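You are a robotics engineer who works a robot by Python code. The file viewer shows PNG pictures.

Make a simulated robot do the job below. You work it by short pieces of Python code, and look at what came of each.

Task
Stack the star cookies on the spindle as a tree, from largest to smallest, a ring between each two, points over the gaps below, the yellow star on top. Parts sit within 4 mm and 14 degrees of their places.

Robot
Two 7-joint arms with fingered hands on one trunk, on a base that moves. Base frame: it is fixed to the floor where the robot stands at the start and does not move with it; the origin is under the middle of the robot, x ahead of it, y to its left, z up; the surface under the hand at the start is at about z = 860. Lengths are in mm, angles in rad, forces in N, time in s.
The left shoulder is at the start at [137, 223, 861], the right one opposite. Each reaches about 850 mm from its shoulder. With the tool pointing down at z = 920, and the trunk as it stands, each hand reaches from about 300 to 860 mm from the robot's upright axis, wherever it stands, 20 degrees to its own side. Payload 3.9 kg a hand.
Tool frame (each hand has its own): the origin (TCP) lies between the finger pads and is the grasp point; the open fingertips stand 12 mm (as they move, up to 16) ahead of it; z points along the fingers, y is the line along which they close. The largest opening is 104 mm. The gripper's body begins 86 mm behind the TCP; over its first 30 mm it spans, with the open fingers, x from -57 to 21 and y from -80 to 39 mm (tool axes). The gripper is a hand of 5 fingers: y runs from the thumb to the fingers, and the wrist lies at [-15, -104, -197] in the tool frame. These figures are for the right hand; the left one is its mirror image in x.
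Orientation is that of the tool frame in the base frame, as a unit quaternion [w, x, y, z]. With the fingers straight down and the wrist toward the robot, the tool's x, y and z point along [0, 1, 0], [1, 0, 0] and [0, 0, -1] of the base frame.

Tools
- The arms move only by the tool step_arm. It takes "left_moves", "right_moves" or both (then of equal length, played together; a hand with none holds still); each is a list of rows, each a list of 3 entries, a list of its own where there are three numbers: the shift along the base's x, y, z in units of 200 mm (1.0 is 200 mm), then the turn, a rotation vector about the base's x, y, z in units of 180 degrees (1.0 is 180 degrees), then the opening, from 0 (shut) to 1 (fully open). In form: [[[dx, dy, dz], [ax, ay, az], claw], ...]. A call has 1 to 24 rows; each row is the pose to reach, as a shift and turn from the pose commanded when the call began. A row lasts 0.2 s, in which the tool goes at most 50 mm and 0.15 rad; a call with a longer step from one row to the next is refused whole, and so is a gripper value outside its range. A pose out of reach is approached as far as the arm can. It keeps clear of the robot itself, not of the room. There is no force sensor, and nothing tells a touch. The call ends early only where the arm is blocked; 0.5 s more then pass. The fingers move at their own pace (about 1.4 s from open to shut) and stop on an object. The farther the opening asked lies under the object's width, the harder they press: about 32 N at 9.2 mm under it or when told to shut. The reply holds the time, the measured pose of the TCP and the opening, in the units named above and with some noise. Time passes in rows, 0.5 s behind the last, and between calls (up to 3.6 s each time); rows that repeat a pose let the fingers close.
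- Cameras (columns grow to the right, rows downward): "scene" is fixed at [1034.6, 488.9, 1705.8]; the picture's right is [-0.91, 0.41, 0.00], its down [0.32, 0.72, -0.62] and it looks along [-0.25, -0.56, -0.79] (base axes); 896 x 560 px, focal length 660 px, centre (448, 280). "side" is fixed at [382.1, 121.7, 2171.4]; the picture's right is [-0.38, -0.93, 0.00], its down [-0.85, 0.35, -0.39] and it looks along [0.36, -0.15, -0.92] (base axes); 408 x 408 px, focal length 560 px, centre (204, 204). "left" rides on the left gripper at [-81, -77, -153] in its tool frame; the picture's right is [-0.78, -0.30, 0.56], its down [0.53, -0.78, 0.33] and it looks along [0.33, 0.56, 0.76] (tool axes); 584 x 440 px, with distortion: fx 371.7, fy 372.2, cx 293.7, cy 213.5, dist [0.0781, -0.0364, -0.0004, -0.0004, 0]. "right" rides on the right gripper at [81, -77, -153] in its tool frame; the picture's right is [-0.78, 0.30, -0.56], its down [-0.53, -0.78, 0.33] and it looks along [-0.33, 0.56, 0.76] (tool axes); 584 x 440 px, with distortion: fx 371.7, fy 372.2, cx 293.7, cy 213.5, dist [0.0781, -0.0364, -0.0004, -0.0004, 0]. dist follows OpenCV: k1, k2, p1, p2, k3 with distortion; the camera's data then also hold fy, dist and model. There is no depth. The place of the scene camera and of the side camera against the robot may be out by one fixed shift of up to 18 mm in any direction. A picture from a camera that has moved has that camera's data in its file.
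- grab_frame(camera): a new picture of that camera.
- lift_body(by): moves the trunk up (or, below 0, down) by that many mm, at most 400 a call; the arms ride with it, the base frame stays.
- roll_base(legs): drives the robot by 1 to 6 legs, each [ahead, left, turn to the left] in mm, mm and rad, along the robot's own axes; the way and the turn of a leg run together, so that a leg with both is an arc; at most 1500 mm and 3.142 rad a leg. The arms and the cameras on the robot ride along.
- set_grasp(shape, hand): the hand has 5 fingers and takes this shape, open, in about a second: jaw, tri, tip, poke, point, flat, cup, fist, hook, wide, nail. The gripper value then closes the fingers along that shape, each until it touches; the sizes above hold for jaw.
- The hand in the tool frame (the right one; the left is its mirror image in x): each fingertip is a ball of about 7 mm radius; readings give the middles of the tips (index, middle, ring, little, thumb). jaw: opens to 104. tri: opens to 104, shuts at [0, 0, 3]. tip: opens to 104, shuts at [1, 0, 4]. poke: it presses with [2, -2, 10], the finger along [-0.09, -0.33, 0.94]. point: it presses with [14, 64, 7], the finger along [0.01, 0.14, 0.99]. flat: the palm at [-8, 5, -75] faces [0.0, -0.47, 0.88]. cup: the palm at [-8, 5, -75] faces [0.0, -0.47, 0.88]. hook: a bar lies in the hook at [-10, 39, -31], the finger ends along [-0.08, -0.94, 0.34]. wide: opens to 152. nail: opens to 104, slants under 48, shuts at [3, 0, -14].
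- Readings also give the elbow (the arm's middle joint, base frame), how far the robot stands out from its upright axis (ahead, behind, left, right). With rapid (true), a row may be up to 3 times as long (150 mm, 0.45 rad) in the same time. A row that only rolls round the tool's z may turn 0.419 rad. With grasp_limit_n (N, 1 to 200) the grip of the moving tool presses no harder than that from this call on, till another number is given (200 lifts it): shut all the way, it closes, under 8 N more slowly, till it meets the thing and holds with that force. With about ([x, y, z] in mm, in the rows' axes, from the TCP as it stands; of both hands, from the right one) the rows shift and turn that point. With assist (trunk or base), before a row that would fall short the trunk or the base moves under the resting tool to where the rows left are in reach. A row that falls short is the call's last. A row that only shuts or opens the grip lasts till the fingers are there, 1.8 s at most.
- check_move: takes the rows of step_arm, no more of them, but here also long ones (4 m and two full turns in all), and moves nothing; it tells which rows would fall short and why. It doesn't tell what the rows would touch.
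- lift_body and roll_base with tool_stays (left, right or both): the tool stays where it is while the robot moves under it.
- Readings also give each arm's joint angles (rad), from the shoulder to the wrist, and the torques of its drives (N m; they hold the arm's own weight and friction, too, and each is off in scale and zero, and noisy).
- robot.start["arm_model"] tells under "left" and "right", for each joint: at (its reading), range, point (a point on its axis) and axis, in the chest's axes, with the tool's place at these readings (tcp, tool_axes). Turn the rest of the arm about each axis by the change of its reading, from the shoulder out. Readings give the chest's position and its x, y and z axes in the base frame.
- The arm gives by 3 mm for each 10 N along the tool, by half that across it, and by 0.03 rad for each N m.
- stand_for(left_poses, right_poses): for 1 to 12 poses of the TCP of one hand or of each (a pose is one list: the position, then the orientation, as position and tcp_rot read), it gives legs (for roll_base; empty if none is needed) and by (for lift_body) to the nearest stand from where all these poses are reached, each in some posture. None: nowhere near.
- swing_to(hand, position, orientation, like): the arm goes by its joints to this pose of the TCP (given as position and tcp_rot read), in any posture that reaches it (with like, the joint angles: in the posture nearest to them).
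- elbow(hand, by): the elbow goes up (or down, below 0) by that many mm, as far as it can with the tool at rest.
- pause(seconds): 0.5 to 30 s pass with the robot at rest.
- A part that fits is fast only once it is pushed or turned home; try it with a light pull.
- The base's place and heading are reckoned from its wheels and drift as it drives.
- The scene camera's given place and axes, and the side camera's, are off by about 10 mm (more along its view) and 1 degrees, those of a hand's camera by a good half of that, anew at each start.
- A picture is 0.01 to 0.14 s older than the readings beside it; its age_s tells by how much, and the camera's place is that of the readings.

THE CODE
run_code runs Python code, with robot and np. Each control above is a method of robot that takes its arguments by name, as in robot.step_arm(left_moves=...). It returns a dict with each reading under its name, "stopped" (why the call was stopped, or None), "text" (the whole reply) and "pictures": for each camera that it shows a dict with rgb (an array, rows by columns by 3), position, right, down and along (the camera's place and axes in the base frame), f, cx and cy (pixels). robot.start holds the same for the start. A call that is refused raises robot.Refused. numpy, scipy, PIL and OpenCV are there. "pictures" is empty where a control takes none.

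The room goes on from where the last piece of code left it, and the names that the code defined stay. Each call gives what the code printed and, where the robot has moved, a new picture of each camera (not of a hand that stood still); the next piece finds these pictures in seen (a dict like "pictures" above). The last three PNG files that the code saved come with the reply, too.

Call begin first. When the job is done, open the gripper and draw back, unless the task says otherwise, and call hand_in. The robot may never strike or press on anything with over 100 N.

Request:
begin()

```text
The code runs in /workdir/runs/start0.
time_s: 0.0
left_position: [574.4, 251.9, 1092.5]
left_tcp_rot: [-0.001, 0.707, 0.707, 0.0]
left_width: 103.8
left_shape: jaw
left_fingertips: [[-6.4, 57.9, 3.3], [10.8, 58.9, 3.6], [28.4, 59.8, 0.2], [43.1, 57.7, -18.9], [-0.4, -58.5, 1.7]]
left_joint angles: [2.724, 0.607, -1.124, 1.194, 1.415, -2.014, 0.559]
left_joint torques: [13.66, -4.24, 5.98, 0.81, -0.21, 1.13, -0.05]
left_elbow: [347.4, 395.3, 1045.0]
right_position: [536.8, -224.9, 1138.8]
right_tcp_rot: [-0.001, 0.707, 0.707, -0.001]
right_width: 103.6
right_shape: jaw
right_fingertips: [[6.4, 57.9, 2.8], [-10.7, 58.2, 4.1], [-28.3, 58.5, -0.4], [-43.1, 57.0, -19.1], [-0.4, -58.8, 2.6]]
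right_joint angles: [2.932, 0.541, -1.302, 1.094, -1.56, 2.014, -2.559]
right_joint torques: [11.3, -4.48, 3.19, -1.28, -0.52, -0.49, -0.08]
right_elbow: [317.1, -373.7, 1091.4]
trunk travel left (down, up): [-25.0, 366.0]
robot x, y, heading: [1.6, 1.0, 0.001]
stands out: [651.0, 461.0, 472.0, 449.0]
chest position: [104.7, -0.3, 879.2]
chest axes: [[0.8894, -0.0001, -0.4571], [0.0, 1.0, -0.0001], [0.4571, 0.0001, 0.8894]]
at 0 s; pictures: scene, right, left, side
```

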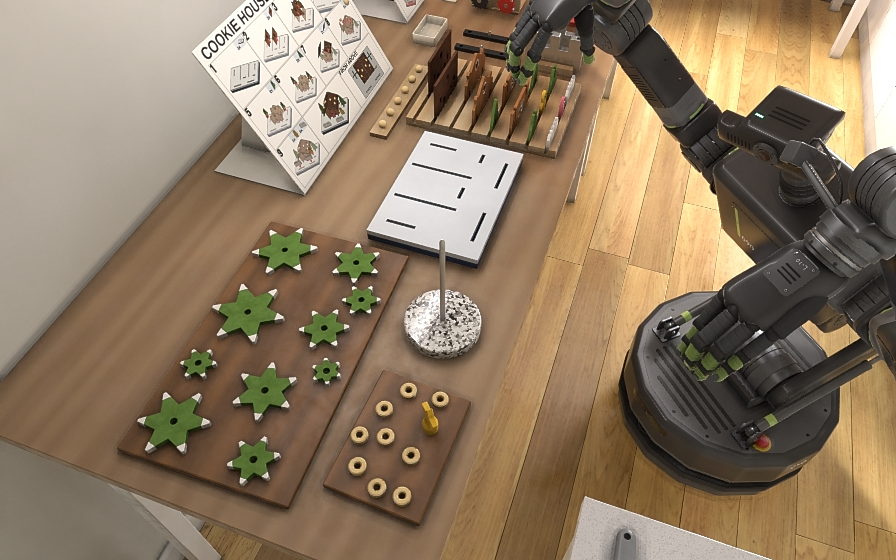

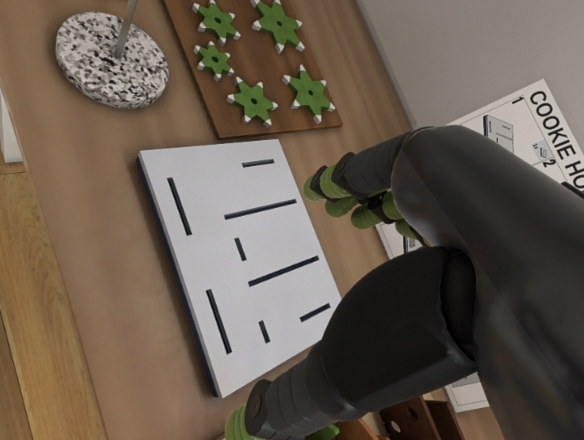

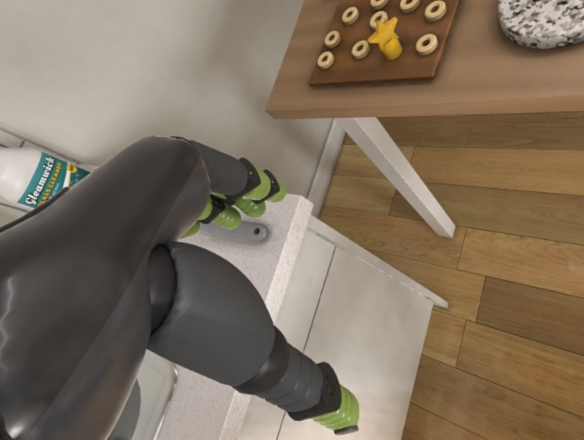

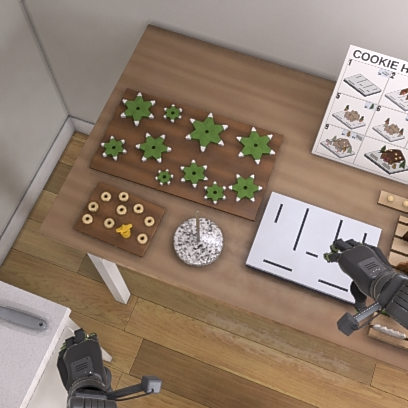

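```python
import numpy as np, cv2, json
from PIL import Image
print(robot.start.keys())
P=robot.start['pictures']
for k,v in P.items():
    print(k,{a:(b if a!='rgb' else b.shape) for a,b in v.items()})
print(robot.start['arm_model'])
def crop(pic,x0,y0,x1,y1,s,name):
    im=Image.fromarray(pic['rgb'][y0:y1,x0:x1]).resize(((x1-x0)*s,(y1-y0)*s),Image.BICUBIC)
    im.save(name)
crop(P['scene'],100,200,500,540,3,'a.png')
crop(P['scene'],310,220,510,530,4,'b.png')
crop(P['side'],60,70,300,290,5,'c.png')
print([m for m in dir(robot) if not m.startswith('_')])
```

```text
dict_keys(['stopped', 'text', 'time_s', 'left_position', 'left_tcp_rot', 'left_width', 'left_shape', 'left_fingertips', 'left_joint angles', 'left_joint torques', 'left_elbow', 'right_position', 'right_tcp_rot', 'right_width', 'right_shape', 'right_fingertips', 'right_joint angles', 'right_joint torques', 'right_elbow', 'trunk travel left (down, up)', 'robot x, y, heading', 'stands out', 'chest position', 'chest axes', 'pictures', 'arm_model'])
scene {'position': array([1034.6,  488.9, 1705.8]), 'right': array([-0.9109,  0.4127,  0.    ]), 'down': array([ 0.3249,  0.7171, -0.6166]), 'along': array([-0.2545, -0.5616, -0.7873]), 'f': 660.2, 'cx': 448.0, 'cy': 280.0, 'age_s': 0.038, 'rgb': (560, 896, 3)}
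right {'position': array([ 461.5, -145.3, 1290.4]), 'right': array([ 0.2979, -0.7753,  0.557 ]), 'down': array([-0.7769, -0.5359, -0.3305]), 'along': array([ 0.5547, -0.3342, -0.7619]), 'f': 371.7, 'cx': 293.7, 'cy': 213.5, 'fy': 372.2, 'dist': array([ 0.0781, -0.0364, -0.0004, -0.0004,  0.    ]), 'model': 'radial', 'age_s': 0.038, 'rgb': (440, 584, 3)}
left {'position': array([ 498.7,  169.6, 1245.3]), 'right': array([-0.296 , -0.7774, -0.555 ]), 'down': array([-0.7776,  0.5336, -0.3327]), 'along': array([ 0.5547,  0.3331, -0.7624]), 'f': 371.7, 'cx': 293.7, 'cy': 213.5, 'fy': 372.2, 'dist': array([ 0.0781, -0.0364, -0.0004, -0.0004,  0.    ]), 'model': 'radial', 'age_s': 0.029, 'rgb': (440, 584, 3)}
side {'position': array([ 382.1,  121.7, 2171.4]), 'right': array([-0.3765, -0.9264,  0.    ]), 'down': array([-0.8536,  0.3469, -0.3887]), 'along': array([ 0.3601, -0.1463, -0.9214]), 'f': 560.5, 'cx': 204.0, 'cy': 204.0, 'age_s': 0.027, 'rgb': (408, 408, 3)}
{'left': {'at': [2.72481, 0.60685, -1.12347, 1.19328, 1.41599, -2.01481, 0.55868], 'range': [[-1.15192, 2.96706], [-0.40143, 2.56563], [-2.56563, 2.56563], [0.03491, 2.51327], [-2.86234, 2.86234], [-2.00713, 2.00713], [-3.00197, 3.00197]], 'point': [[36.5, 153.4, -0.5], [36.5, 222.9, -0.5], [68.9, 279.0, 73.5], [140.7, 394.9, 258.9], [142.9, 364.7, 353.0], [131.6, 266.3, 533.2], [181.1, 266.3, 509.4]], 'axis': [[0.0001, -1.0, -0.0001], [-0.916, -0.0001, 0.4013], [-0.3296, -0.5702, -0.7525], [0.9248, -0.3553, -0.1358], [0.055, 0.4783, -0.8765], [-0.2292, -0.8483, -0.4773], [-0.9012, -0.0003, 0.4333]], 'slides': [False, False, False, False, False, False, False], 'tcp': [314.9, 251.4, 405.9], 'tool_axes': [[-0.0006, 1.0, -0.0005], [0.8884, 0.0008, 0.459], [0.459, -0.0002, -0.8884]]}, 'right': {'at': [2.93146, 0.54175, -1.30132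, 1.09485, -1.56085, 2.01428, -2.55813], 'range': [[-1.15192, 2.96706], [-0.40143, 2.56563], [-2.56563, 2.56563], [0.03491, 2.51327], [-2.86234, 2.86234], [-2.00713, 2.00713], [-3.00197, 3.00197]], 'point': [[36.5, -153.7, -0.5], [36.5, -223.2, -0.5], [53.8, -273.9, 81.9], [90.9, -375.6, 285.0], [89.6, -344.2, 378.7], [77.1, -241.9, 556.6], [126.7, -241.9, 532.8]], 'axis': [[0.0001, -1.0, -0.0001], [0.9788, 0.0001, -0.2048], [0.1755, -0.5157, 0.8386], [-0.9716, -0.2281, 0.0631], [-0.0607, 0.4977, 0.8652], [-0.2385, 0.8345, -0.4967], [0.9015, 0.0001, -0.4327]], 'slides': [False, False, False, False, False, False, False], 'tcp': [260.5, -226.8, 429.4], 'tool_axes': [[-0.0001, 1.0, 0.0], [0.8881, 0.0001, 0.4596], [0.4596, 0.0001, -0.8881]]}}
['Refused', 'start']
at 0 s; pictures: a.png, b.png, c.png
```

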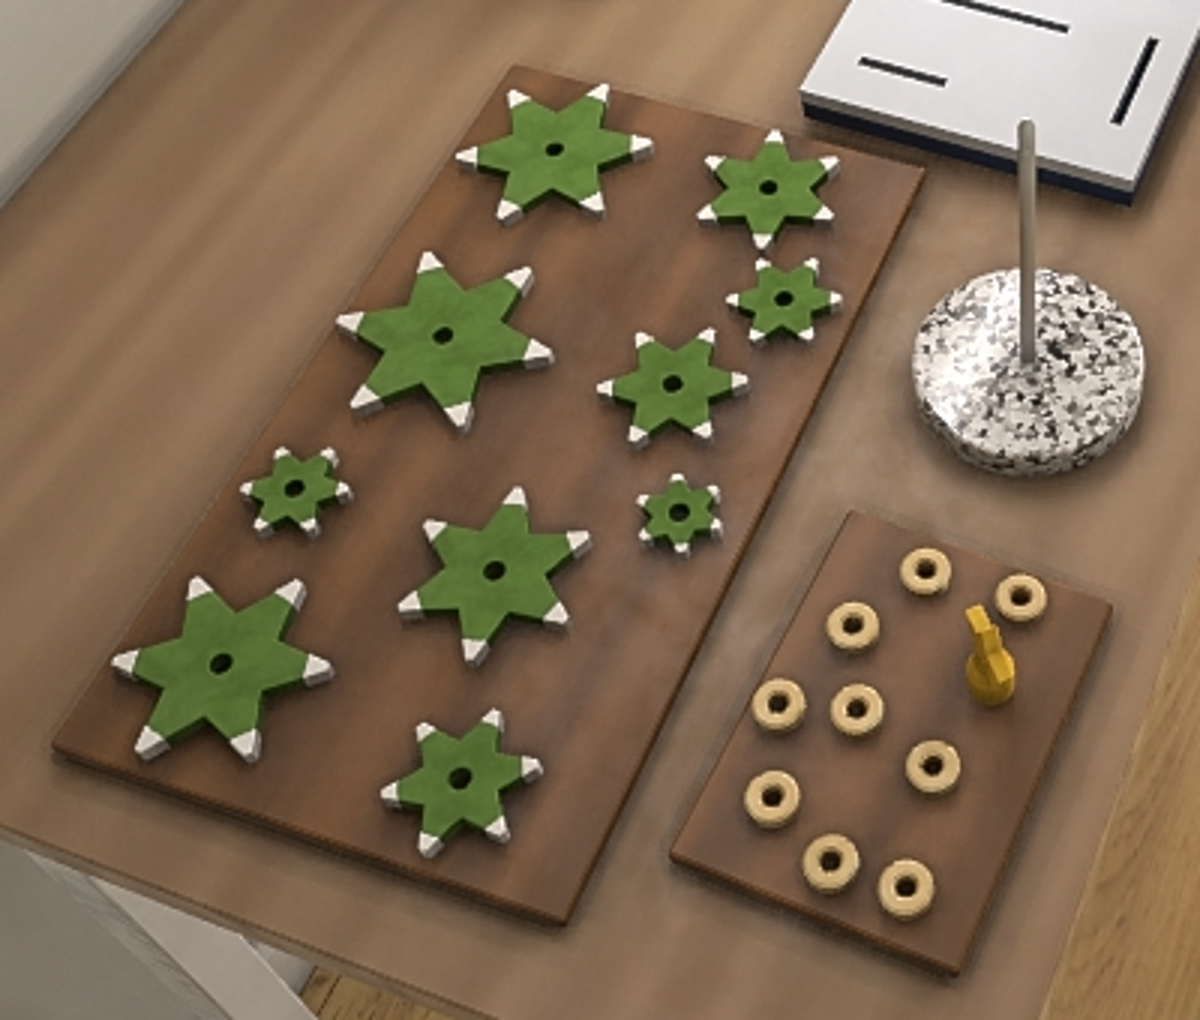

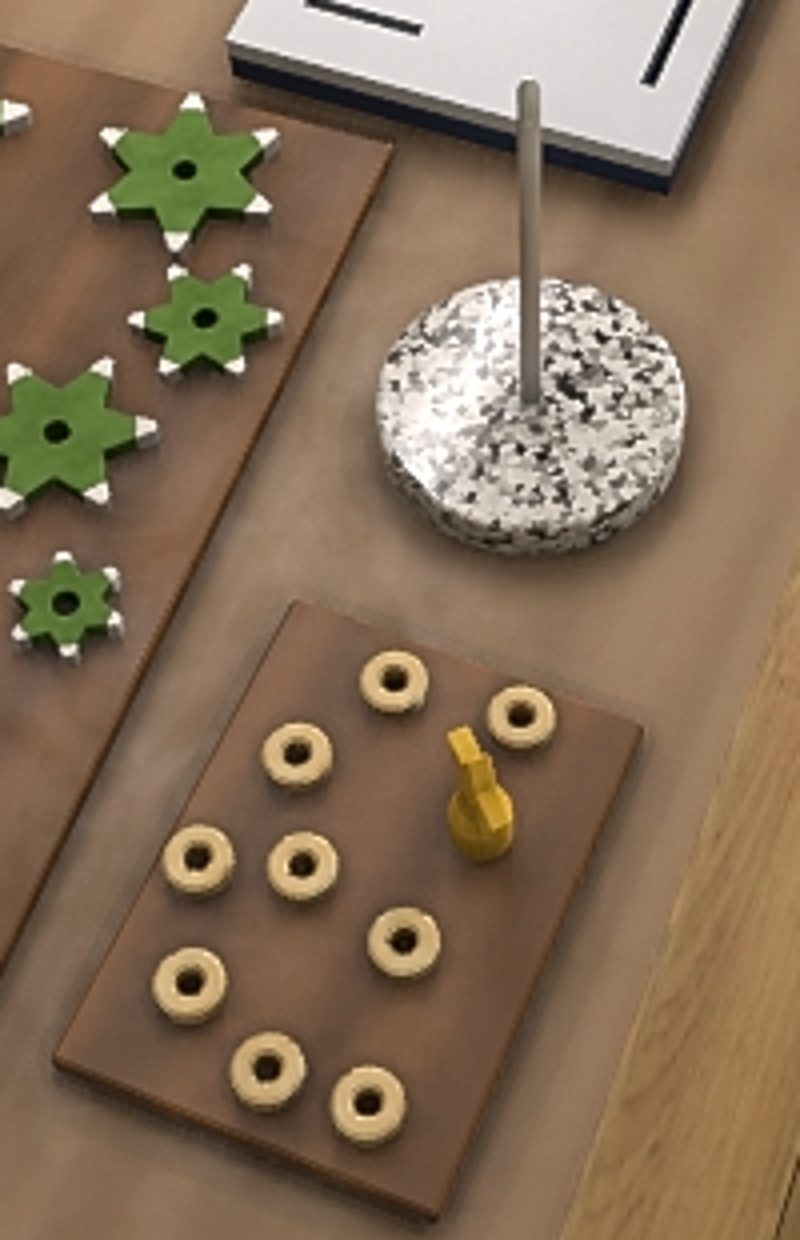

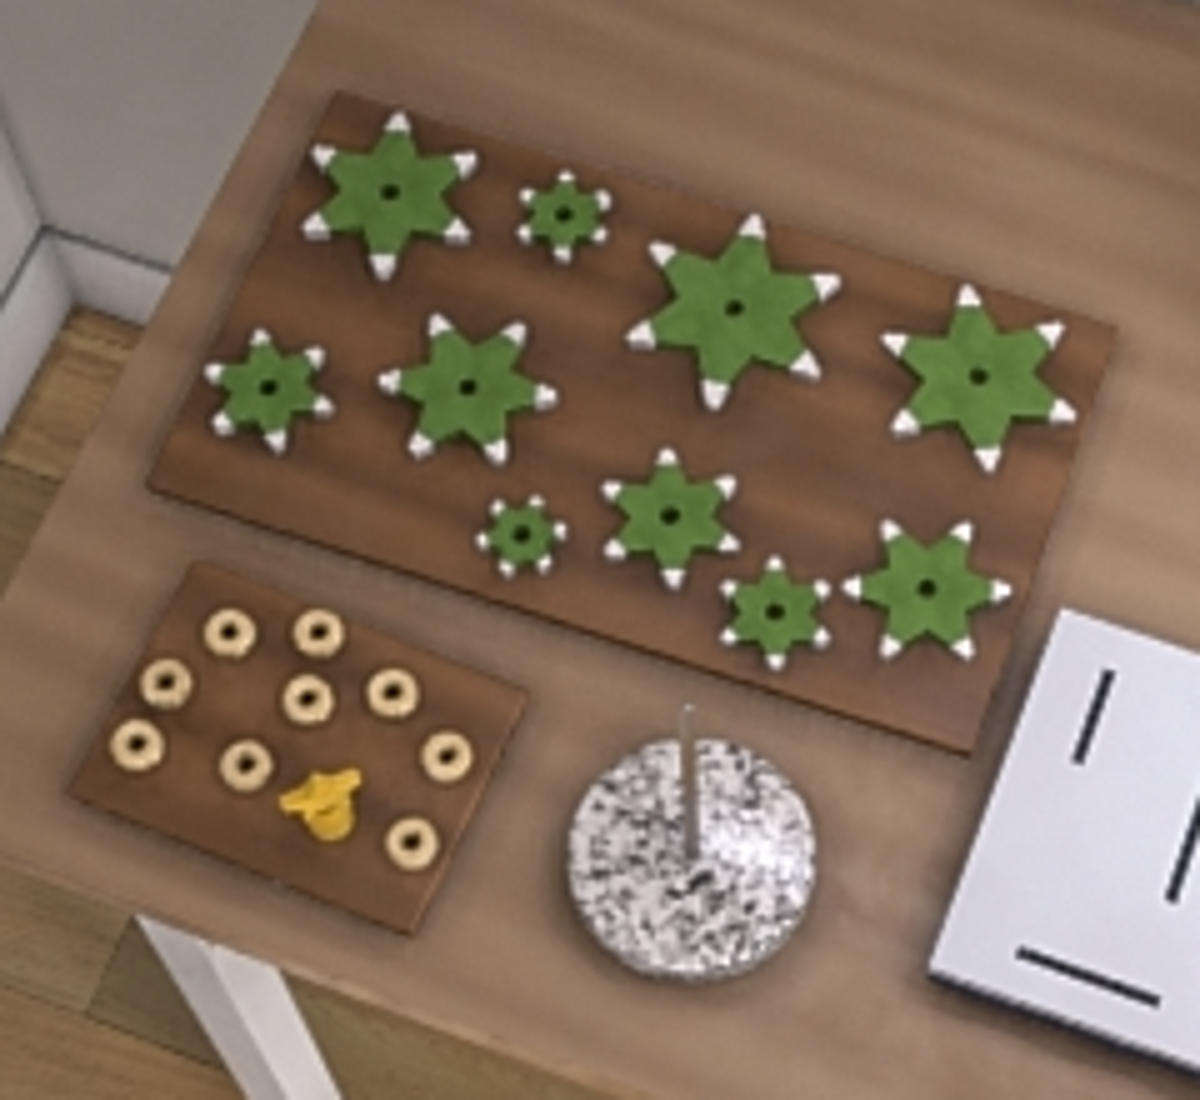

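```python
from scipy.spatial.transform import Rotation as Rot
def ray(pic,u,v):
    if 'dist' in pic:
        K=np.array([[pic['f'],0,pic['cx']],[0,pic['fy'],pic['cy']],[0,0,1]])
        x,y=cv2.undistortPoints(np.array([[[u,v]]],float),K,np.array(pic['dist']))[0,0]
    else:
        x=(u-pic['cx'])/pic['f'];y=(v-pic['cy'])/pic['f']
    d=np.array(pic['right'])*x+np.array(pic['down'])*y+np.array(pic['along'])
    return np.array(pic['position'],float),d/np.linalg.norm(d)
def onz(pic,u,v,z):
    o,d=ray(pic,u,v);return o+d*(z-o[2])/d[2]
def proj(pic,p):
    q=np.array(p,float)-pic['position']
    c=np.array([q@pic['right'],q@pic['down'],q@pic['along']])
    x,y=c[0]/c[2],c[1]/c[2]
    if 'dist' in pic:
        k1,k2,p1,p2,k3=pic['dist'];r2=x*x+y*y
        s=1+k1*r2+k2*r2*r2+k3*r2**3
        x,y=x*s+2*p1*x*y+p2*(r2+2*x*x),y*s+p1*(r2+2*y*y)+2*p2*x*y
        return np.array([pic['f']*x+pic['cx'],pic['fy']*y+pic['cy']])
    return np.array([pic['f']*x+pic['cx'],pic['f']*y+pic['cy']])
def tri(rays):
    A=np.zeros((3,3));b=np.zeros(3)
    for o,d in rays:
        M=np.eye(3)-np.outer(d,d);A+=M;b+=M@o
    p=np.linalg.solve(A,b)
    return p,[round(float(np.linalg.norm(np.cross(p-o,d))),1) for o,d in rays]
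np.set_printoptions(precision=1,suppress=True,linewidth=160)
sa=lambda x,y:(100+x/3,200+y/3)
sb=lambda x,y:(310+x/4,220+y/4)
sc=lambda x,y:(60+x/5,70+y/5)
pairs={'A':(sa(443,335),sc(735,308)),'B':(sa(554,149),sc(979,376)),'C':(sa(221,663),sc(390,192)),'D':(sa(494,570),sc(468,387)),'E':(sa(768,187),sc(927,588)),'F':(sa(672,384),sc(670,516)),'G':(sa(460,777),sc(268,387)),'H':(sa(784,298),sc(775,611)),'I':(sa(294,487),sc(564,214)),'J':(sa(679,512),sc(521,534)),
'r1':(sb(395,680),sc(447,756)),'r2':(sb(521,714),sc(412,842)),'r3':(sb(298,753),sc(393,692)),'r4':(sb(198,858),sc(319,632)),'r5':(sb(302,865),sc(308,698)),'r6':(sb(404,940),sc(246,765)),'r7':(sb(190,983),sc(230,632)),'r8':(sb(268,1069),sc(166,683)),'r9':(sb(369,1102),sc(137,744)),'spb':(sb(531,400),sc(692,855)),'spt':(sb(528,85),sc(688,709))}
for k,(a,b) in pairs.items():
    print(k,*tri([ray(P['scene'],*a),ray(P['side'],*b)]))
```

```text
A [1072.8 -167.2  885.2] [0.8, 0.8]
B [ 988.  -269.9  881.4] [2.0, 2.0]
C [1204.8  -22.9  893.7] [0.9, 0.9]
D [1082.1  -21.8  887.5] [1.3, 1.3]
E [ 888.9 -197.1  878.5] [0.9, 0.9]
F [975.1 -91.8 882. ] [0.4, 0.4]
G [1120.1   73.8  891.2] [2.5, 2.5]
H [ 906.1 -121.1  880.1] [0.2, 0.2]
I [1158.1 -103.9  890.6] [0.0, 0.0]
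J [994.2 -18.1 883.9] [1.3, 1.3]
r1 [897.3  57.  878.2] [2.3, 2.3]
r2 [861.9  87.7 877.6] [2.9, 2.9]
r3 [938.8  70.4 880.2] [2.3, 2.3]
r4 [983.2  93.9 881.7] [2.6, 2.6]
r5 [952.  110.3 880.4] [2.9, 2.9]
r6 [930.5 149.4 880. ] [3.9, 3.9]
r7 [999.9 134.9 882.7] [3.2, 3.2]
r8 [986.4 172.4 882.1] [4.0, 4.0]
r9 [961.  195.5 881.3] [4.2, 4.2]
spb [804.3 -35.7 874.1] [1.4, 1.4]
spt [ 805.7  -35.5 1057.5] [0.1, 0.1]
at 0 s; pictures: none, as the robot has not moved
```

```python
def projN(pic,p):
    q=np.array(p,float)-pic['position']
    c=np.stack([q@pic['right'],q@pic['down'],q@pic['along']],-1)
    x,y=c[...,0]/c[...,2],c[...,1]/c[...,2]
    if 'dist' in pic:
        k1,k2,p1,p2,k3=pic['dist'];r2=x*x+y*y
        bad=(r2>1.3)|(c[...,2]<=0)
        s=1+k1*r2+k2*r2*r2+k3*r2**3
        x,y=x*s+2*p1*x*y+p2*(r2+2*x*x),y*s+p1*(r2+2*y*y)+2*p2*x*y
        o=np.stack([pic['f']*x+pic['cx'],pic['fy']*y+pic['cy']],-1)
        o[bad]=-1000
        return o
    return np.stack([pic['f']*x+pic['cx'],pic['f']*y+pic['cy']],-1)
def ortho(pic,x0,x1,y0,y1,z,s,grid=100):
    # up = +x, left = +y
    xs=np.arange(x1,x0,-1/s);ys=np.arange(y1,y0,-1/s)
    X,Y=np.meshgrid(xs,ys,indexing='ij')
    uv=projN(pic,np.stack([X,Y,np.full_like(X,z)],-1)).astype(np.float32)
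    im=cv2.remap(pic['rgb'],uv[...,0],uv[...,1],cv2.INTER_CUBIC)
    if grid:
        im=im.copy()
        for x in np.arange(np.ceil(x0/grid)*grid,x1,grid):
            r=int(round((x1-x)*s));cv2.line(im,(0,r),(im.shape[1],r),(0,255,255),1);cv2.putText(im,str(int(x)),(2,r-2),0,0.4,(255,0,0),1)
        for y in np.arange(np.ceil(y0/grid)*grid,y1,grid):
            c=int(round((y1-y)*s));cv2.line(im,(c,0),(c,im.shape[0]),(0,255,255),1);cv2.putText(im,str(int(y)),(c+2,12),0,0.4,(255,0,0),1)
    return im
def save(im,n): Image.fromarray(im).save(n)
save(np.hstack([ortho(P['scene'],200,1500,-900,700,865,0.5),ortho(P['side'],200,1500,-900,700,865,0.5)]),'a.png')
save(np.hstack([ortho(P['scene'],-400,1500,-1000,900,0,0.4,200),ortho(P['side'],-400,1500,-1000,900,0,0.4,200)]),'b.png')
```

```text
at 0 s; pictures: a.png, b.png
```

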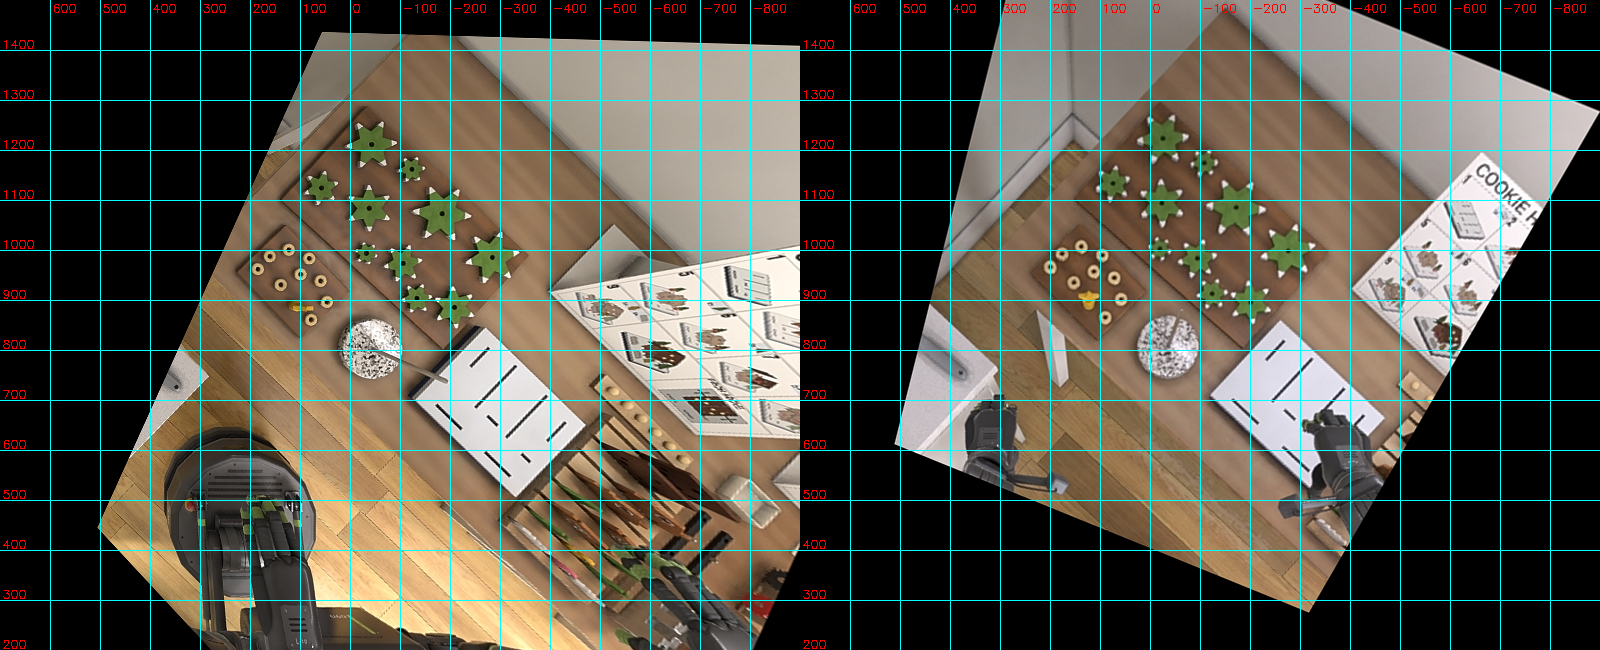

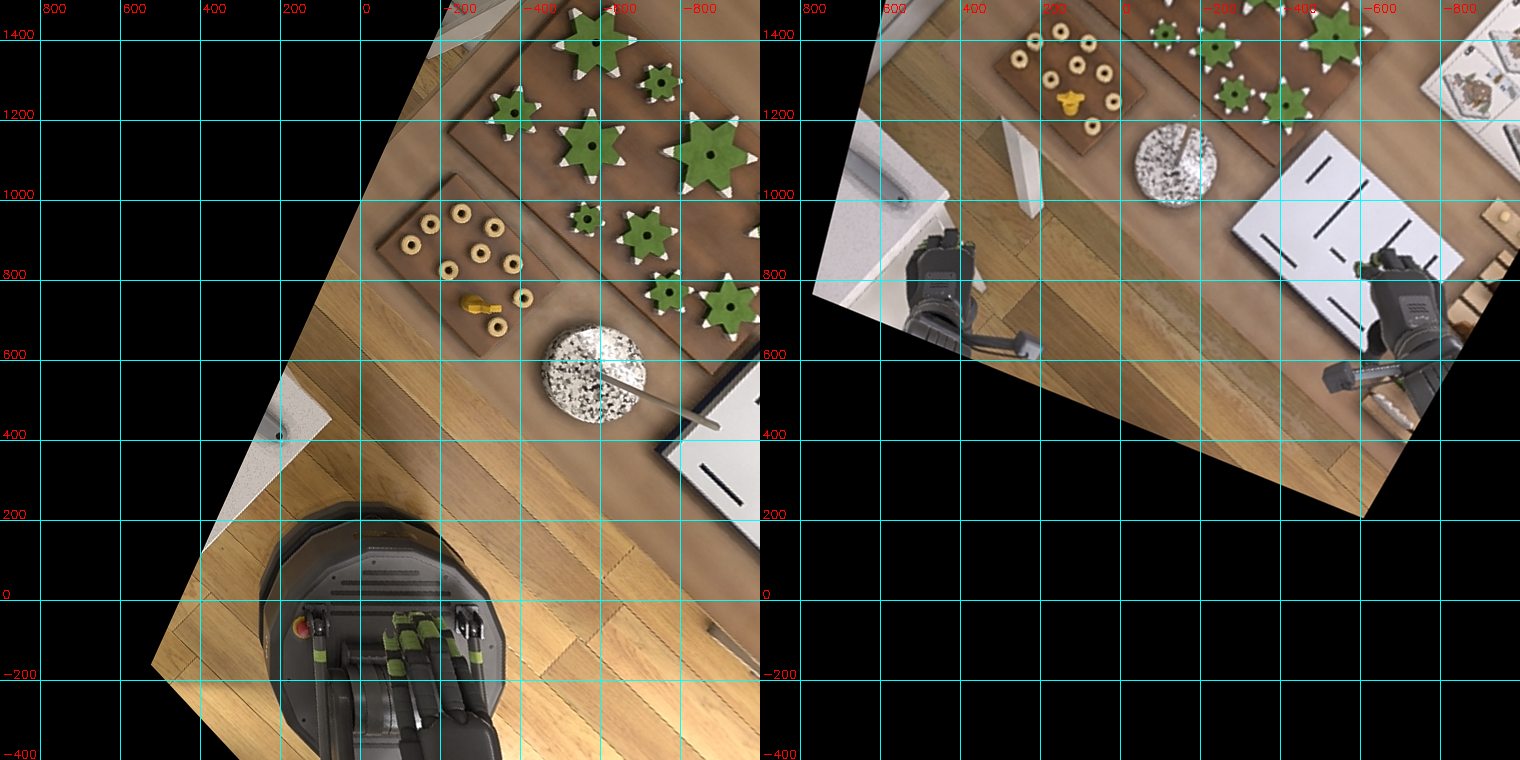

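```python
print('counter corner',*tri([ray(P['scene'],584,497),ray(P['side'],70,309),ray(P['left'],308,198)]))
print('table corner',*tri([ray(P['side'],43,222),ray(P['left'],268,108)]))
for uv in [(445,556),(520,340),(600,110)]: print(onz(P['scene'],*uv,860))
print('leg foot',onz(P['left'],450,237,0),onz(P['side'],125,303,0))
print('cab foot',onz(P['left'],445,305,0))
r=robot.lift_body(by=250)
print(r['text'])
```

```text
counter corner [757.8 296.7 897.6] [5.4, 6.0, 0.8]
table corner [1007.5  314.2  842.7] [6.5, 6.5]
[941.9 275.5 860. ]
[709.3  36.2 860. ]
[ 297.3 -387.5  860. ]
leg foot [969.4 222.9   0. ] [957.6 221.6   0. ]
cab foot [788.  345.5   0. ]
time_s: 3.7
left_position: [575.9, 252.6, 1342.0]
left_tcp_rot: [0.0, 0.707, 0.707, 0.0]
left_width: 103.8
left_shape: jaw
left_fingertips: [[-6.4, 57.9, 3.3], [10.8, 58.9, 3.6], [28.4, 59.8, 0.2], [43.1, 57.7, -18.9], [-0.4, -58.5, 1.7]]
left_joint angles: [2.042, 0.382, -0.78, 0.878, 0.922, -1.93, 0.286]
left_joint torques: [18.43, -2.26, 4.83, 3.73, 0.05, 1.13, 0.05]
left_elbow: [299.9, 331.3, 1294.5]
right_position: [539.5, -227.5, 1389.3]
right_tcp_rot: [0.0, 0.707, 0.707, 0.0]
right_width: 103.6
right_shape: jaw
right_fingertips: [[6.4, 57.9, 2.8], [-10.7, 58.2, 4.1], [-28.3, 58.5, -0.4], [-43.1, 57.0, -19.1], [-0.4, -58.8, 2.6]]
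right_joint angles: [2.358, 0.429, -1.368, 0.845, -1.672, 1.801, -2.73]
right_joint torques: [14.65, -4.31, 3.47, -0.63, -0.38, -0.49, -0.11]
right_elbow: [246.8, -340.5, 1363.3]
trunk travel left (down, up): [-275.0, 116.0]
robot x, y, heading: [1.6, 1.0, 0.001]
stands out: [652.0, 381.0, 408.0, 411.0]
chest position: [-12.3, 0.4, 1158.0]
chest axes: [[0.9985, 0.0, -0.0541], [0.0, 1.0, -0.0001], [0.0541, 0.0001, 0.9985]]
at 4 s; pictures: scene, right, left, side
```

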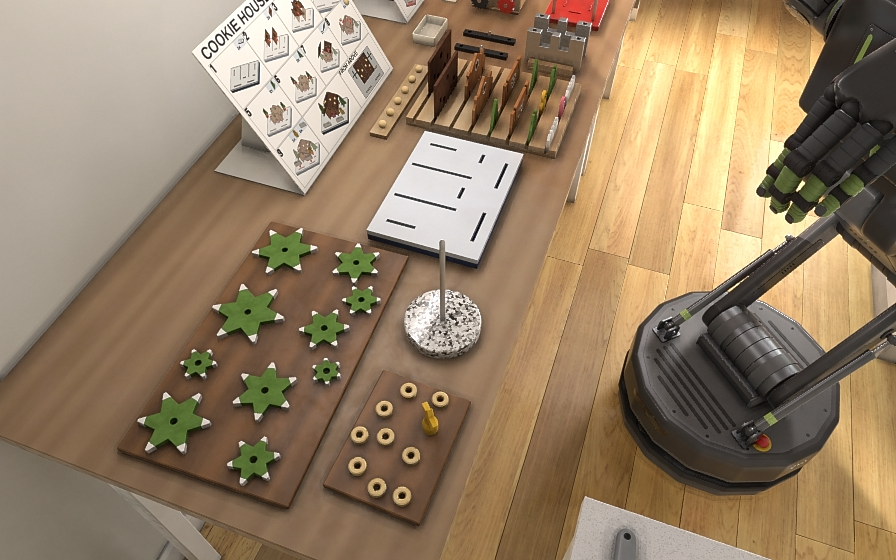

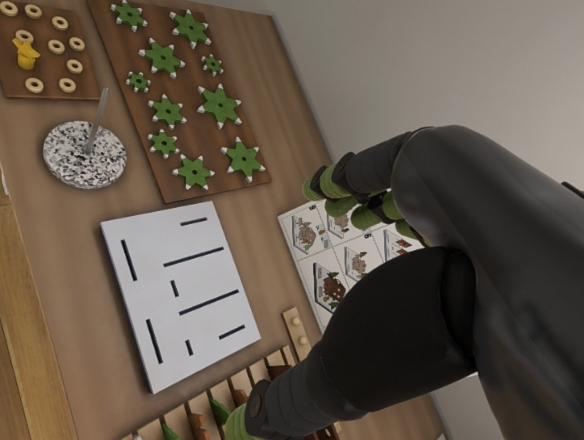

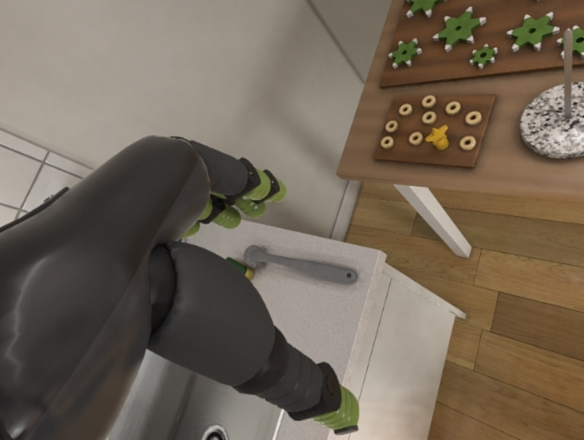

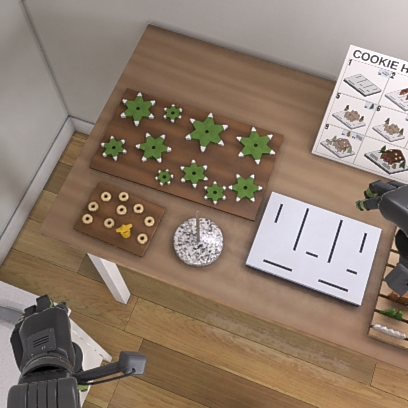

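```python
np.set_printoptions(precision=2,suppress=True,linewidth=160)
S={'r':r}
def q2R(q): return Rot.from_quat([q[1],q[2],q[3],q[0]]).as_matrix()
def R2q(R):
    q=Rot.from_matrix(R).as_quat();return [float(q[3]),float(q[0]),float(q[1]),float(q[2])]
def pose(h,r=None):
    r=r or S['r'];return np.array(r[h+'_position'],float),q2R(r[h+'_tcp_rot'])
g=robot.grab_frame(camera='left');print(g['text']);print(g.keys())
for i in range(4):
    r=robot.pause(seconds=0.5);print(r['left_position'],r['left_tcp_rot'],r['left_width'],r['left_joint angles'])
for sh in ['tip','nail','tri']:
    r=robot.set_grasp(shape=sh,hand='left');print(sh,r['left_width'],r['left_fingertips'])
    for o in [0.7,0.45,0.35,0.25,0.15]:
        r=robot.step_arm(left_moves=[[[0,0,0],[0,0,0],o]]);print(' ',o,r['left_width'],r['left_fingertips'],r['time_s'],list(r['pictures'].keys()))
r=robot.set_grasp(shape='tip',hand='left')
r=robot.step_arm(left_moves=[[[0,0,0],[0,0,0],0.4]]);S['r']=r
```

```text
taken
dict_keys(['stopped', 'text', 'taken', 'pictures'])
[575.8, 251.5, 1342.4] [0.0, 0.707, 0.707, 0.001] 103.8 [2.042, 0.382, -0.782, 0.878, 0.922, -1.93, 0.286]
[575.6, 251.5, 1342.7] [0.0, 0.707, 0.707, 0.001] 103.8 [2.044, 0.382, -0.782, 0.878, 0.922, -1.93, 0.286]
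[575.6, 251.4, 1342.7] [0.0, 0.707, 0.707, 0.001] 103.8 [2.044, 0.382, -0.782, 0.878, 0.922, -1.93, 0.286]
[575.6, 251.4, 1342.8] [0.0, 0.707, 0.707, 0.001] 103.8 [2.044, 0.382, -0.782, 0.878, 0.922, -1.93, 0.286]
tip 103.5 [[0.2, 58.1, 3.1], [9.4, -3.8, -42.3], [24.3, -8.0, -51.5], [36.5, -8.7, -55.7], [-0.4, -58.5, 1.7]]
  0.7 76.8 [[0.8, 42.2, 4.0], [8.9, -3.3, -47.4], [25.2, -7.1, -55.1], [36.0, -7.7, -62.2], [-0.6, -45.2, 2.7]] 8.5 []
  0.45 46.4 [[-0.1, 29.9, 3.9], [8.9, -3.3, -47.4], [25.2, -7.1, -55.1], [36.9, -8.6, -61.2], [-0.4, -32.5, 2.4]] 9.6 []
  0.35 30.3 [[-0.5, 24.7, 4.0], [9.8, -3.8, -48.5], [25.6, -7.0, -56.0], [35.8, -7.6, -62.3], [0.3, -25.6, 3.0]] 10.7 []
  0.25 21.8 [[-0.2, 17.1, 3.7], [9.8, -3.8, -48.5], [25.6, -7.0, -56.0], [35.8, -7.6, -62.3], [-0.5, -17.2, 2.9]] 11.6 []
  0.15 11.9 [[-0.7, 11.5, 3.0], [9.1, -4.6, -46.7], [25.6, -7.0, -56.0], [36.3, -8.6, -62.2], [-0.3, -11.8, 2.0]] 12.7 []
nail 93.1 [[-0.4, 54.1, 3.5], [9.1, -4.6, -46.7], [25.6, -7.0, -56.0], [36.3, -8.6, -62.2], [0.2, -57.3, 3.0]]
  0.7 71.8 [[-0.4, 43.4, 4.2], [9.1, -4.6, -46.7], [24.9, -7.1, -55.7], [35.4, -8.2, -62.0], [0.0, -43.8, 2.6]] 15.0 []
  0.45 46.9 [[-1.0, 29.7, -13.3], [9.1, -4.6, -46.7], [25.2, -6.8, -56.5], [36.6, -9.0, -62.4], [-0.7, -31.6, -15.5]] 16.5 []
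  0.35 35.7 [[-1.9, 25.3, -13.3], [9.1, -4.6, -46.7], [25.4, -6.2, -54.9], [35.2, -8.0, -61.8], [-2.0, -26.0, -15.3]] 17.6 []
  0.25 26.0 [[-2.0, 20.1, -14.3], [9.1, -4.6, -46.7], [25.4, -6.2, -54.9], [36.7, -8.0, -61.9], [-1.6, -21.7, -15.3]] 18.9 []
  0.15 16.1 [[-3.4, 14.7, -14.6], [9.1, -4.6, -46.7], [25.4, -6.2, -54.9], [36.1, -7.5, -61.6], [-3.8, -15.7, -15.1]] 20.0 []
tri 93.7 [[-8.5, 53.8, 4.2], [9.7, 52.1, 4.7], [25.4, -6.2, -54.9], [36.1, -7.5, -61.6], [-1.0, -58.0, 2.2]]
  0.7 71.6 [[-8.5, 44.0, 3.9], [9.2, 43.6, 3.6], [25.4, -6.2, -54.9], [36.1, -7.5, -61.6], [-0.1, -43.0, 3.1]] 22.2 []
  0.45 45.7 [[-7.5, 30.5, 4.3], [8.4, 30.2, 4.2], [25.0, -6.3, -56.7], [36.2, -7.9, -62.3], [-1.1, -30.2, 3.3]] 23.3 []
  0.35 36.7 [[-8.2, 24.9, 3.8], [8.3, 25.2, 3.8], [24.4, -6.6, -55.3], [35.5, -8.2, -62.5], [-1.0, -26.8, 3.1]] 24.3 []
  0.25 23.8 [[-9.2, 19.3, 3.5], [8.8, 18.9, 3.2], [24.4, -6.6, -55.3], [35.5, -8.2, -62.5], [0.5, -19.1, 3.2]] 25.3 []
  0.15 14.8 [[-8.7, 13.9, 4.3], [9.0, 13.8, 3.4], [24.9, -7.4, -56.3], [36.6, -8.1, -61.5], [-0.4, -12.8, 1.8]] 26.4 []
at 29 s; pictures: scene, left, side
```

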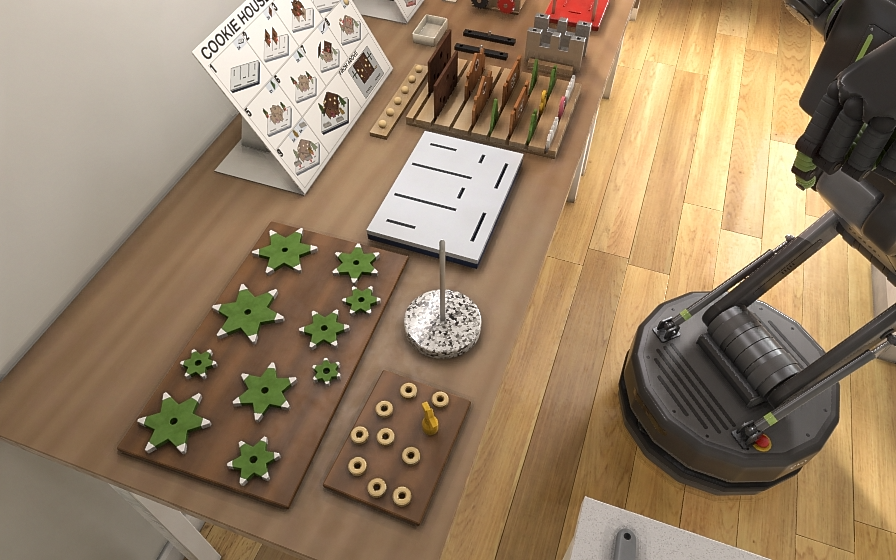

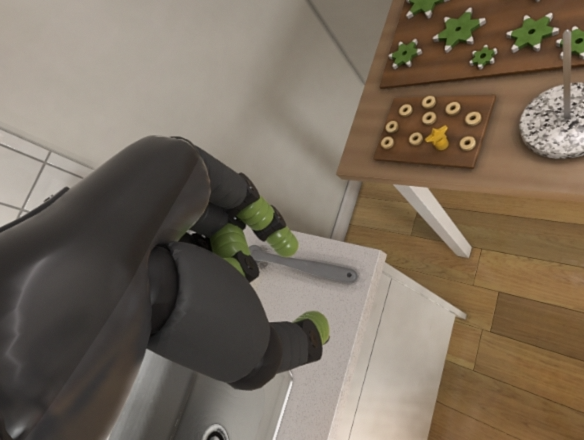

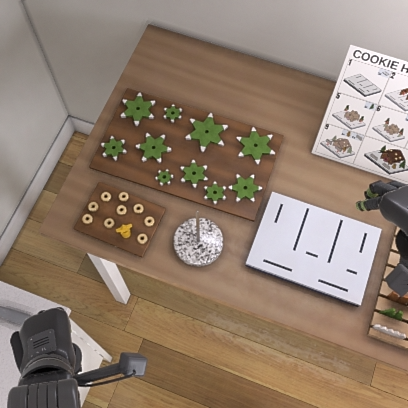

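```python
from scipy.optimize import least_squares
AM=robot.start['arm_model']
def rotm(a,t):
    K=np.array([[0,-a[2],a[1]],[a[2],0,-a[0]],[-a[1],a[0],0]]);return np.eye(3)+np.sin(t)*K+(1-np.cos(t))*K@K
MM={h:dict(at=np.array(AM[h]['at']),ax=np.array(AM[h]['axis'])/np.linalg.norm(AM[h]['axis'],axis=1)[:,None],pt=np.array(AM[h]['point']),tcp=np.array(AM[h]['tcp']),R=Rot.from_matrix(np.array(AM[h]['tool_axes']).T).as_matrix(),rg=np.array(AM[h]['range'])) for h in AM}
def fk(h,q,full=False):
    m=MM[h];R=np.eye(3);t=np.zeros(3);ps=[];axs=[]
    for i in range(7):
        ps.append(R@m['pt'][i]+t);axs.append(R@m['ax'][i])
        Ri=rotm(m['ax'][i],q[i]-m['at'][i]);ti=m['pt'][i]-Ri@m['pt'][i]
        t=R@ti+t;R=R@Ri
    if full: return R@m['tcp']+t,R@m['R'],np.array(ps),np.array(axs)
    return R@m['tcp']+t,R@m['R']
def chest(r): return np.array(r['chest position']),Rot.from_matrix(np.array(r['chest axes']).T).as_matrix()
c,C=chest(S['r']);p,R=fk('left',S['r']['left_joint angles']);print(c+C@p,S['r']['left_position'],C@R)
def ik(h,p,R,c,C,q0,it=60):
    m=MM[h];pt=C.T@(p-c);Rt=C.T@R;q=np.array(q0,float);lo,hi=m['rg'].T;mid=(lo+hi)/2;half=(hi-lo)/2
    for k in range(it):
        pp,RR,ps,axs=fk(h,q,True)
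        e=np.r_[(pt-pp)/300,Rot.from_matrix(Rt@RR.T).as_rotvec()]
        J=np.vstack([np.cross(axs,pp-ps).T/300,axs.T])
        Ji=J.T@np.linalg.inv(J@J.T+1e-3*np.eye(6))
        u=(q-mid)/half
        dq=Ji@e+((np.eye(7)-np.linalg.pinv(J)@J)@(-0.4*u**7) if k<it-10 else 0)
        n=np.abs(dq).max();dq*=min(1,0.3/max(n,1e-9))
        q=np.clip(q+dq,lo,hi)
    return q,np.linalg.norm(e),np.minimum(q-lo,hi-q).min(),c+C@ps[3]
R0=np.array([[0,1,0],[1,0,0],[0,0,-1.]])
def Rz(a): return rotm(np.array([0,0,1.]),np.radians(a))
def Ry(a): return rotm(np.array([0,1.,0]),np.radians(a))
def Rx(a): return rotm(np.array([1.,0,0]),np.radians(a))
def toolR(yaw,tilt,h='left'):
    # yaw: heading of tool y (thumb->fingers); tilt: index side (camera side) goes up
    return Rz(yaw)@R0@Ry(-tilt if h=='left' else tilt)
print('up in tool',toolR(0,25).T@[0,0,1])
obj={'sp':(804,-36,880),'spt':(804,-36,1090),'A':(1075,-170,875),'B':(990,-275,875),'C':(1215,-30,875),'E':(890,-200,875),'G':(1125,68,875),'r2':(862,85,875),'r9':(962,192,875),'r1':(897,55,875)}
def chestat(x,y,hd,lift):
    a=lift/250;c=np.array([104.7*(1-a)-12.3*a,0,879*(1-a)+1158*a]);pit=27.2*(1-a)+3.1*a
    return np.array([x,y,0])+Rz(hd)@c,Rz(hd)@Ry(pit)
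qL=np.array(S['r']['left_joint angles'])
for (n,t,hd,lift) in [(200,400,-45,250),(200,400,-45,150)]:
    x,y=(n+t)/2**.5,(t-n)/2**.5;c,C=chestat(x,y,hd,lift);print(n,t,hd,lift)
    for k,p in obj.items():
        s=''
        for yaw in range(-135,46,15):
            q,e,mg,el=ik('left',np.array(p,float),toolR(yaw,25),c,C,qL,40)
            s+=' %5.2f'%mg if e<0.005 else '    --'
        print('%4s'%k,s)
```

```text
[ 569.7   251.52 1345.48] [573.0, 252.2, 1342.8] [[-0.    1.    0.01]
 [ 1.    0.    0.  ]
 [ 0.    0.01 -1.  ]]
up in tool [-0.42  0.   -0.91]
200 400 -45 250
  sp   0.51  0.60  0.69  0.55  0.41  0.28  0.18  0.11  0.08  0.10    --    --    --
 spt   0.34  0.44  0.53  0.55  0.42  0.29  0.18  0.11  0.09  0.11  0.18    --    --
   A     --    --    --    --    --  0.66  0.92  0.96  0.93  0.78  0.60  0.44  0.31
   B     --    --    --    --    --  0.64  0.71  0.73  0.70  0.64  0.54  0.41  0.22
   C     --    --    --    --    --    --    --  0.61  0.88  1.01  0.89  0.72  0.57
   E     --  0.42  0.61  0.75  0.86  0.92  0.86  0.77  0.59  0.40  0.21  0.05    --
   G     --    --    --    --  0.54  0.74  0.94  1.08  0.93  0.83  0.78  0.55  0.34
  r2   0.43  0.52  0.64  0.56  0.43  0.30  0.18  0.07    --    --    --    --    --
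  r9   0.26  0.35  0.47  0.60  0.65  0.54  0.52  0.39  0.26  0.16  0.10  0.07  0.10
  r1   0.39  0.48  0.60  0.73  0.59  0.45  0.32  0.20  0.12  0.08  0.09  0.00    --
200 400 -45 150
  sp   0.46  0.55  0.46  0.32  0.19  0.06    --    --    --    --    --    --    --
 spt   0.24  0.34  0.43  0.50  0.47  0.37  0.29  0.23  0.21  0.22  0.16  0.11  0.00
   A     --    --    --  0.36  0.61  0.72  0.77  0.75  0.67  0.53  0.38  0.25  0.15
   B     --    --    --  0.48  0.70  0.77  0.77  0.71  0.59  0.45  0.31  0.19  0.09
   C     --    --    --    --    --  0.11  0.71  0.80  0.82  0.75  0.62  0.46  0.31
   E   0.29  0.44  0.57  0.66  0.72  0.72  0.61  0.54  0.45  0.33  0.25  0.15    --
   G     --    --  0.12  0.32  0.47  0.63  0.79  0.85  0.71  0.61  0.56  0.38  0.21
  r2   0.34  0.44  0.47  0.35  0.23  0.10    --    --    --    --    --    --    --
  r9   0.11  0.24  0.36  0.41  0.48  0.50  0.37  0.23  0.10    --    --    --    --
  r1   0.32  0.41  0.52  0.51  0.38  0.24  0.11    --    --    --    --    --    --
at 29 s; pictures: none, as the robot has not moved
```

```python
r=robot.roll_base(legs=[[0,0,-0.785]]);print(r['stopped'],r['robot x, y, heading'])
r=robot.roll_base(legs=[[160,390,0]]);S['r']=r;print(r['text'])
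```

```text
None [0.3, -2.9, -0.808]
time_s: 35.0
left_position: [979.5, -89.6, 1343.0]
left_tcp_rot: [0.001, 0.93, 0.367, 0.001]
left_width: 42.1
left_shape: tip
left_fingertips: [[0.4, 28.1, 3.9], [9.8, -4.2, -47.2], [24.8, -7.2, -54.9], [36.0, -7.7, -61.8], [0.0, -29.2, 3.6]]
left_joint angles: [2.046, 0.382, -0.78, 0.878, 0.922, -1.934, 0.286]
left_joint torques: [17.99, -2.25, 4.97, 3.79, -0.04, 1.08, 0.07]
left_elbow: [853.3, 161.7, 1298.0]
right_position: [605.5, -389.4, 1388.5]
right_tcp_rot: [0.0, 0.93, 0.367, 0.0]
right_width: 103.6
right_shape: jaw
right_fingertips: [[6.4, 57.9, 2.8], [-10.7, 58.2, 4.1], [-28.3, 58.5, -0.4], [-43.1, 57.0, -19.1], [-0.4, -58.8, 2.6]]
right_joint angles: [2.36, 0.426, -1.368, 0.84, -1.672, 1.805, -2.731]
right_joint torques: [14.84, -2.63, 3.84, -0.04, -0.37, -0.52, -0.09]
right_elbow: [328.2, -255.0, 1362.8]
trunk travel left (down, up): [-273.0, 118.0]
robot x, y, heading: [403.7, 155.5, -0.822]
stands out: [625.0, 382.0, 408.0, 410.0]
chest position: [395.9, 168.3, 1159.0]
chest axes: [[0.6816, -0.7297, -0.0536], [0.7308, 0.6826, 0.0], [0.0366, -0.0392, 0.9986]]
at 35 s; pictures: scene, right, left, side
```

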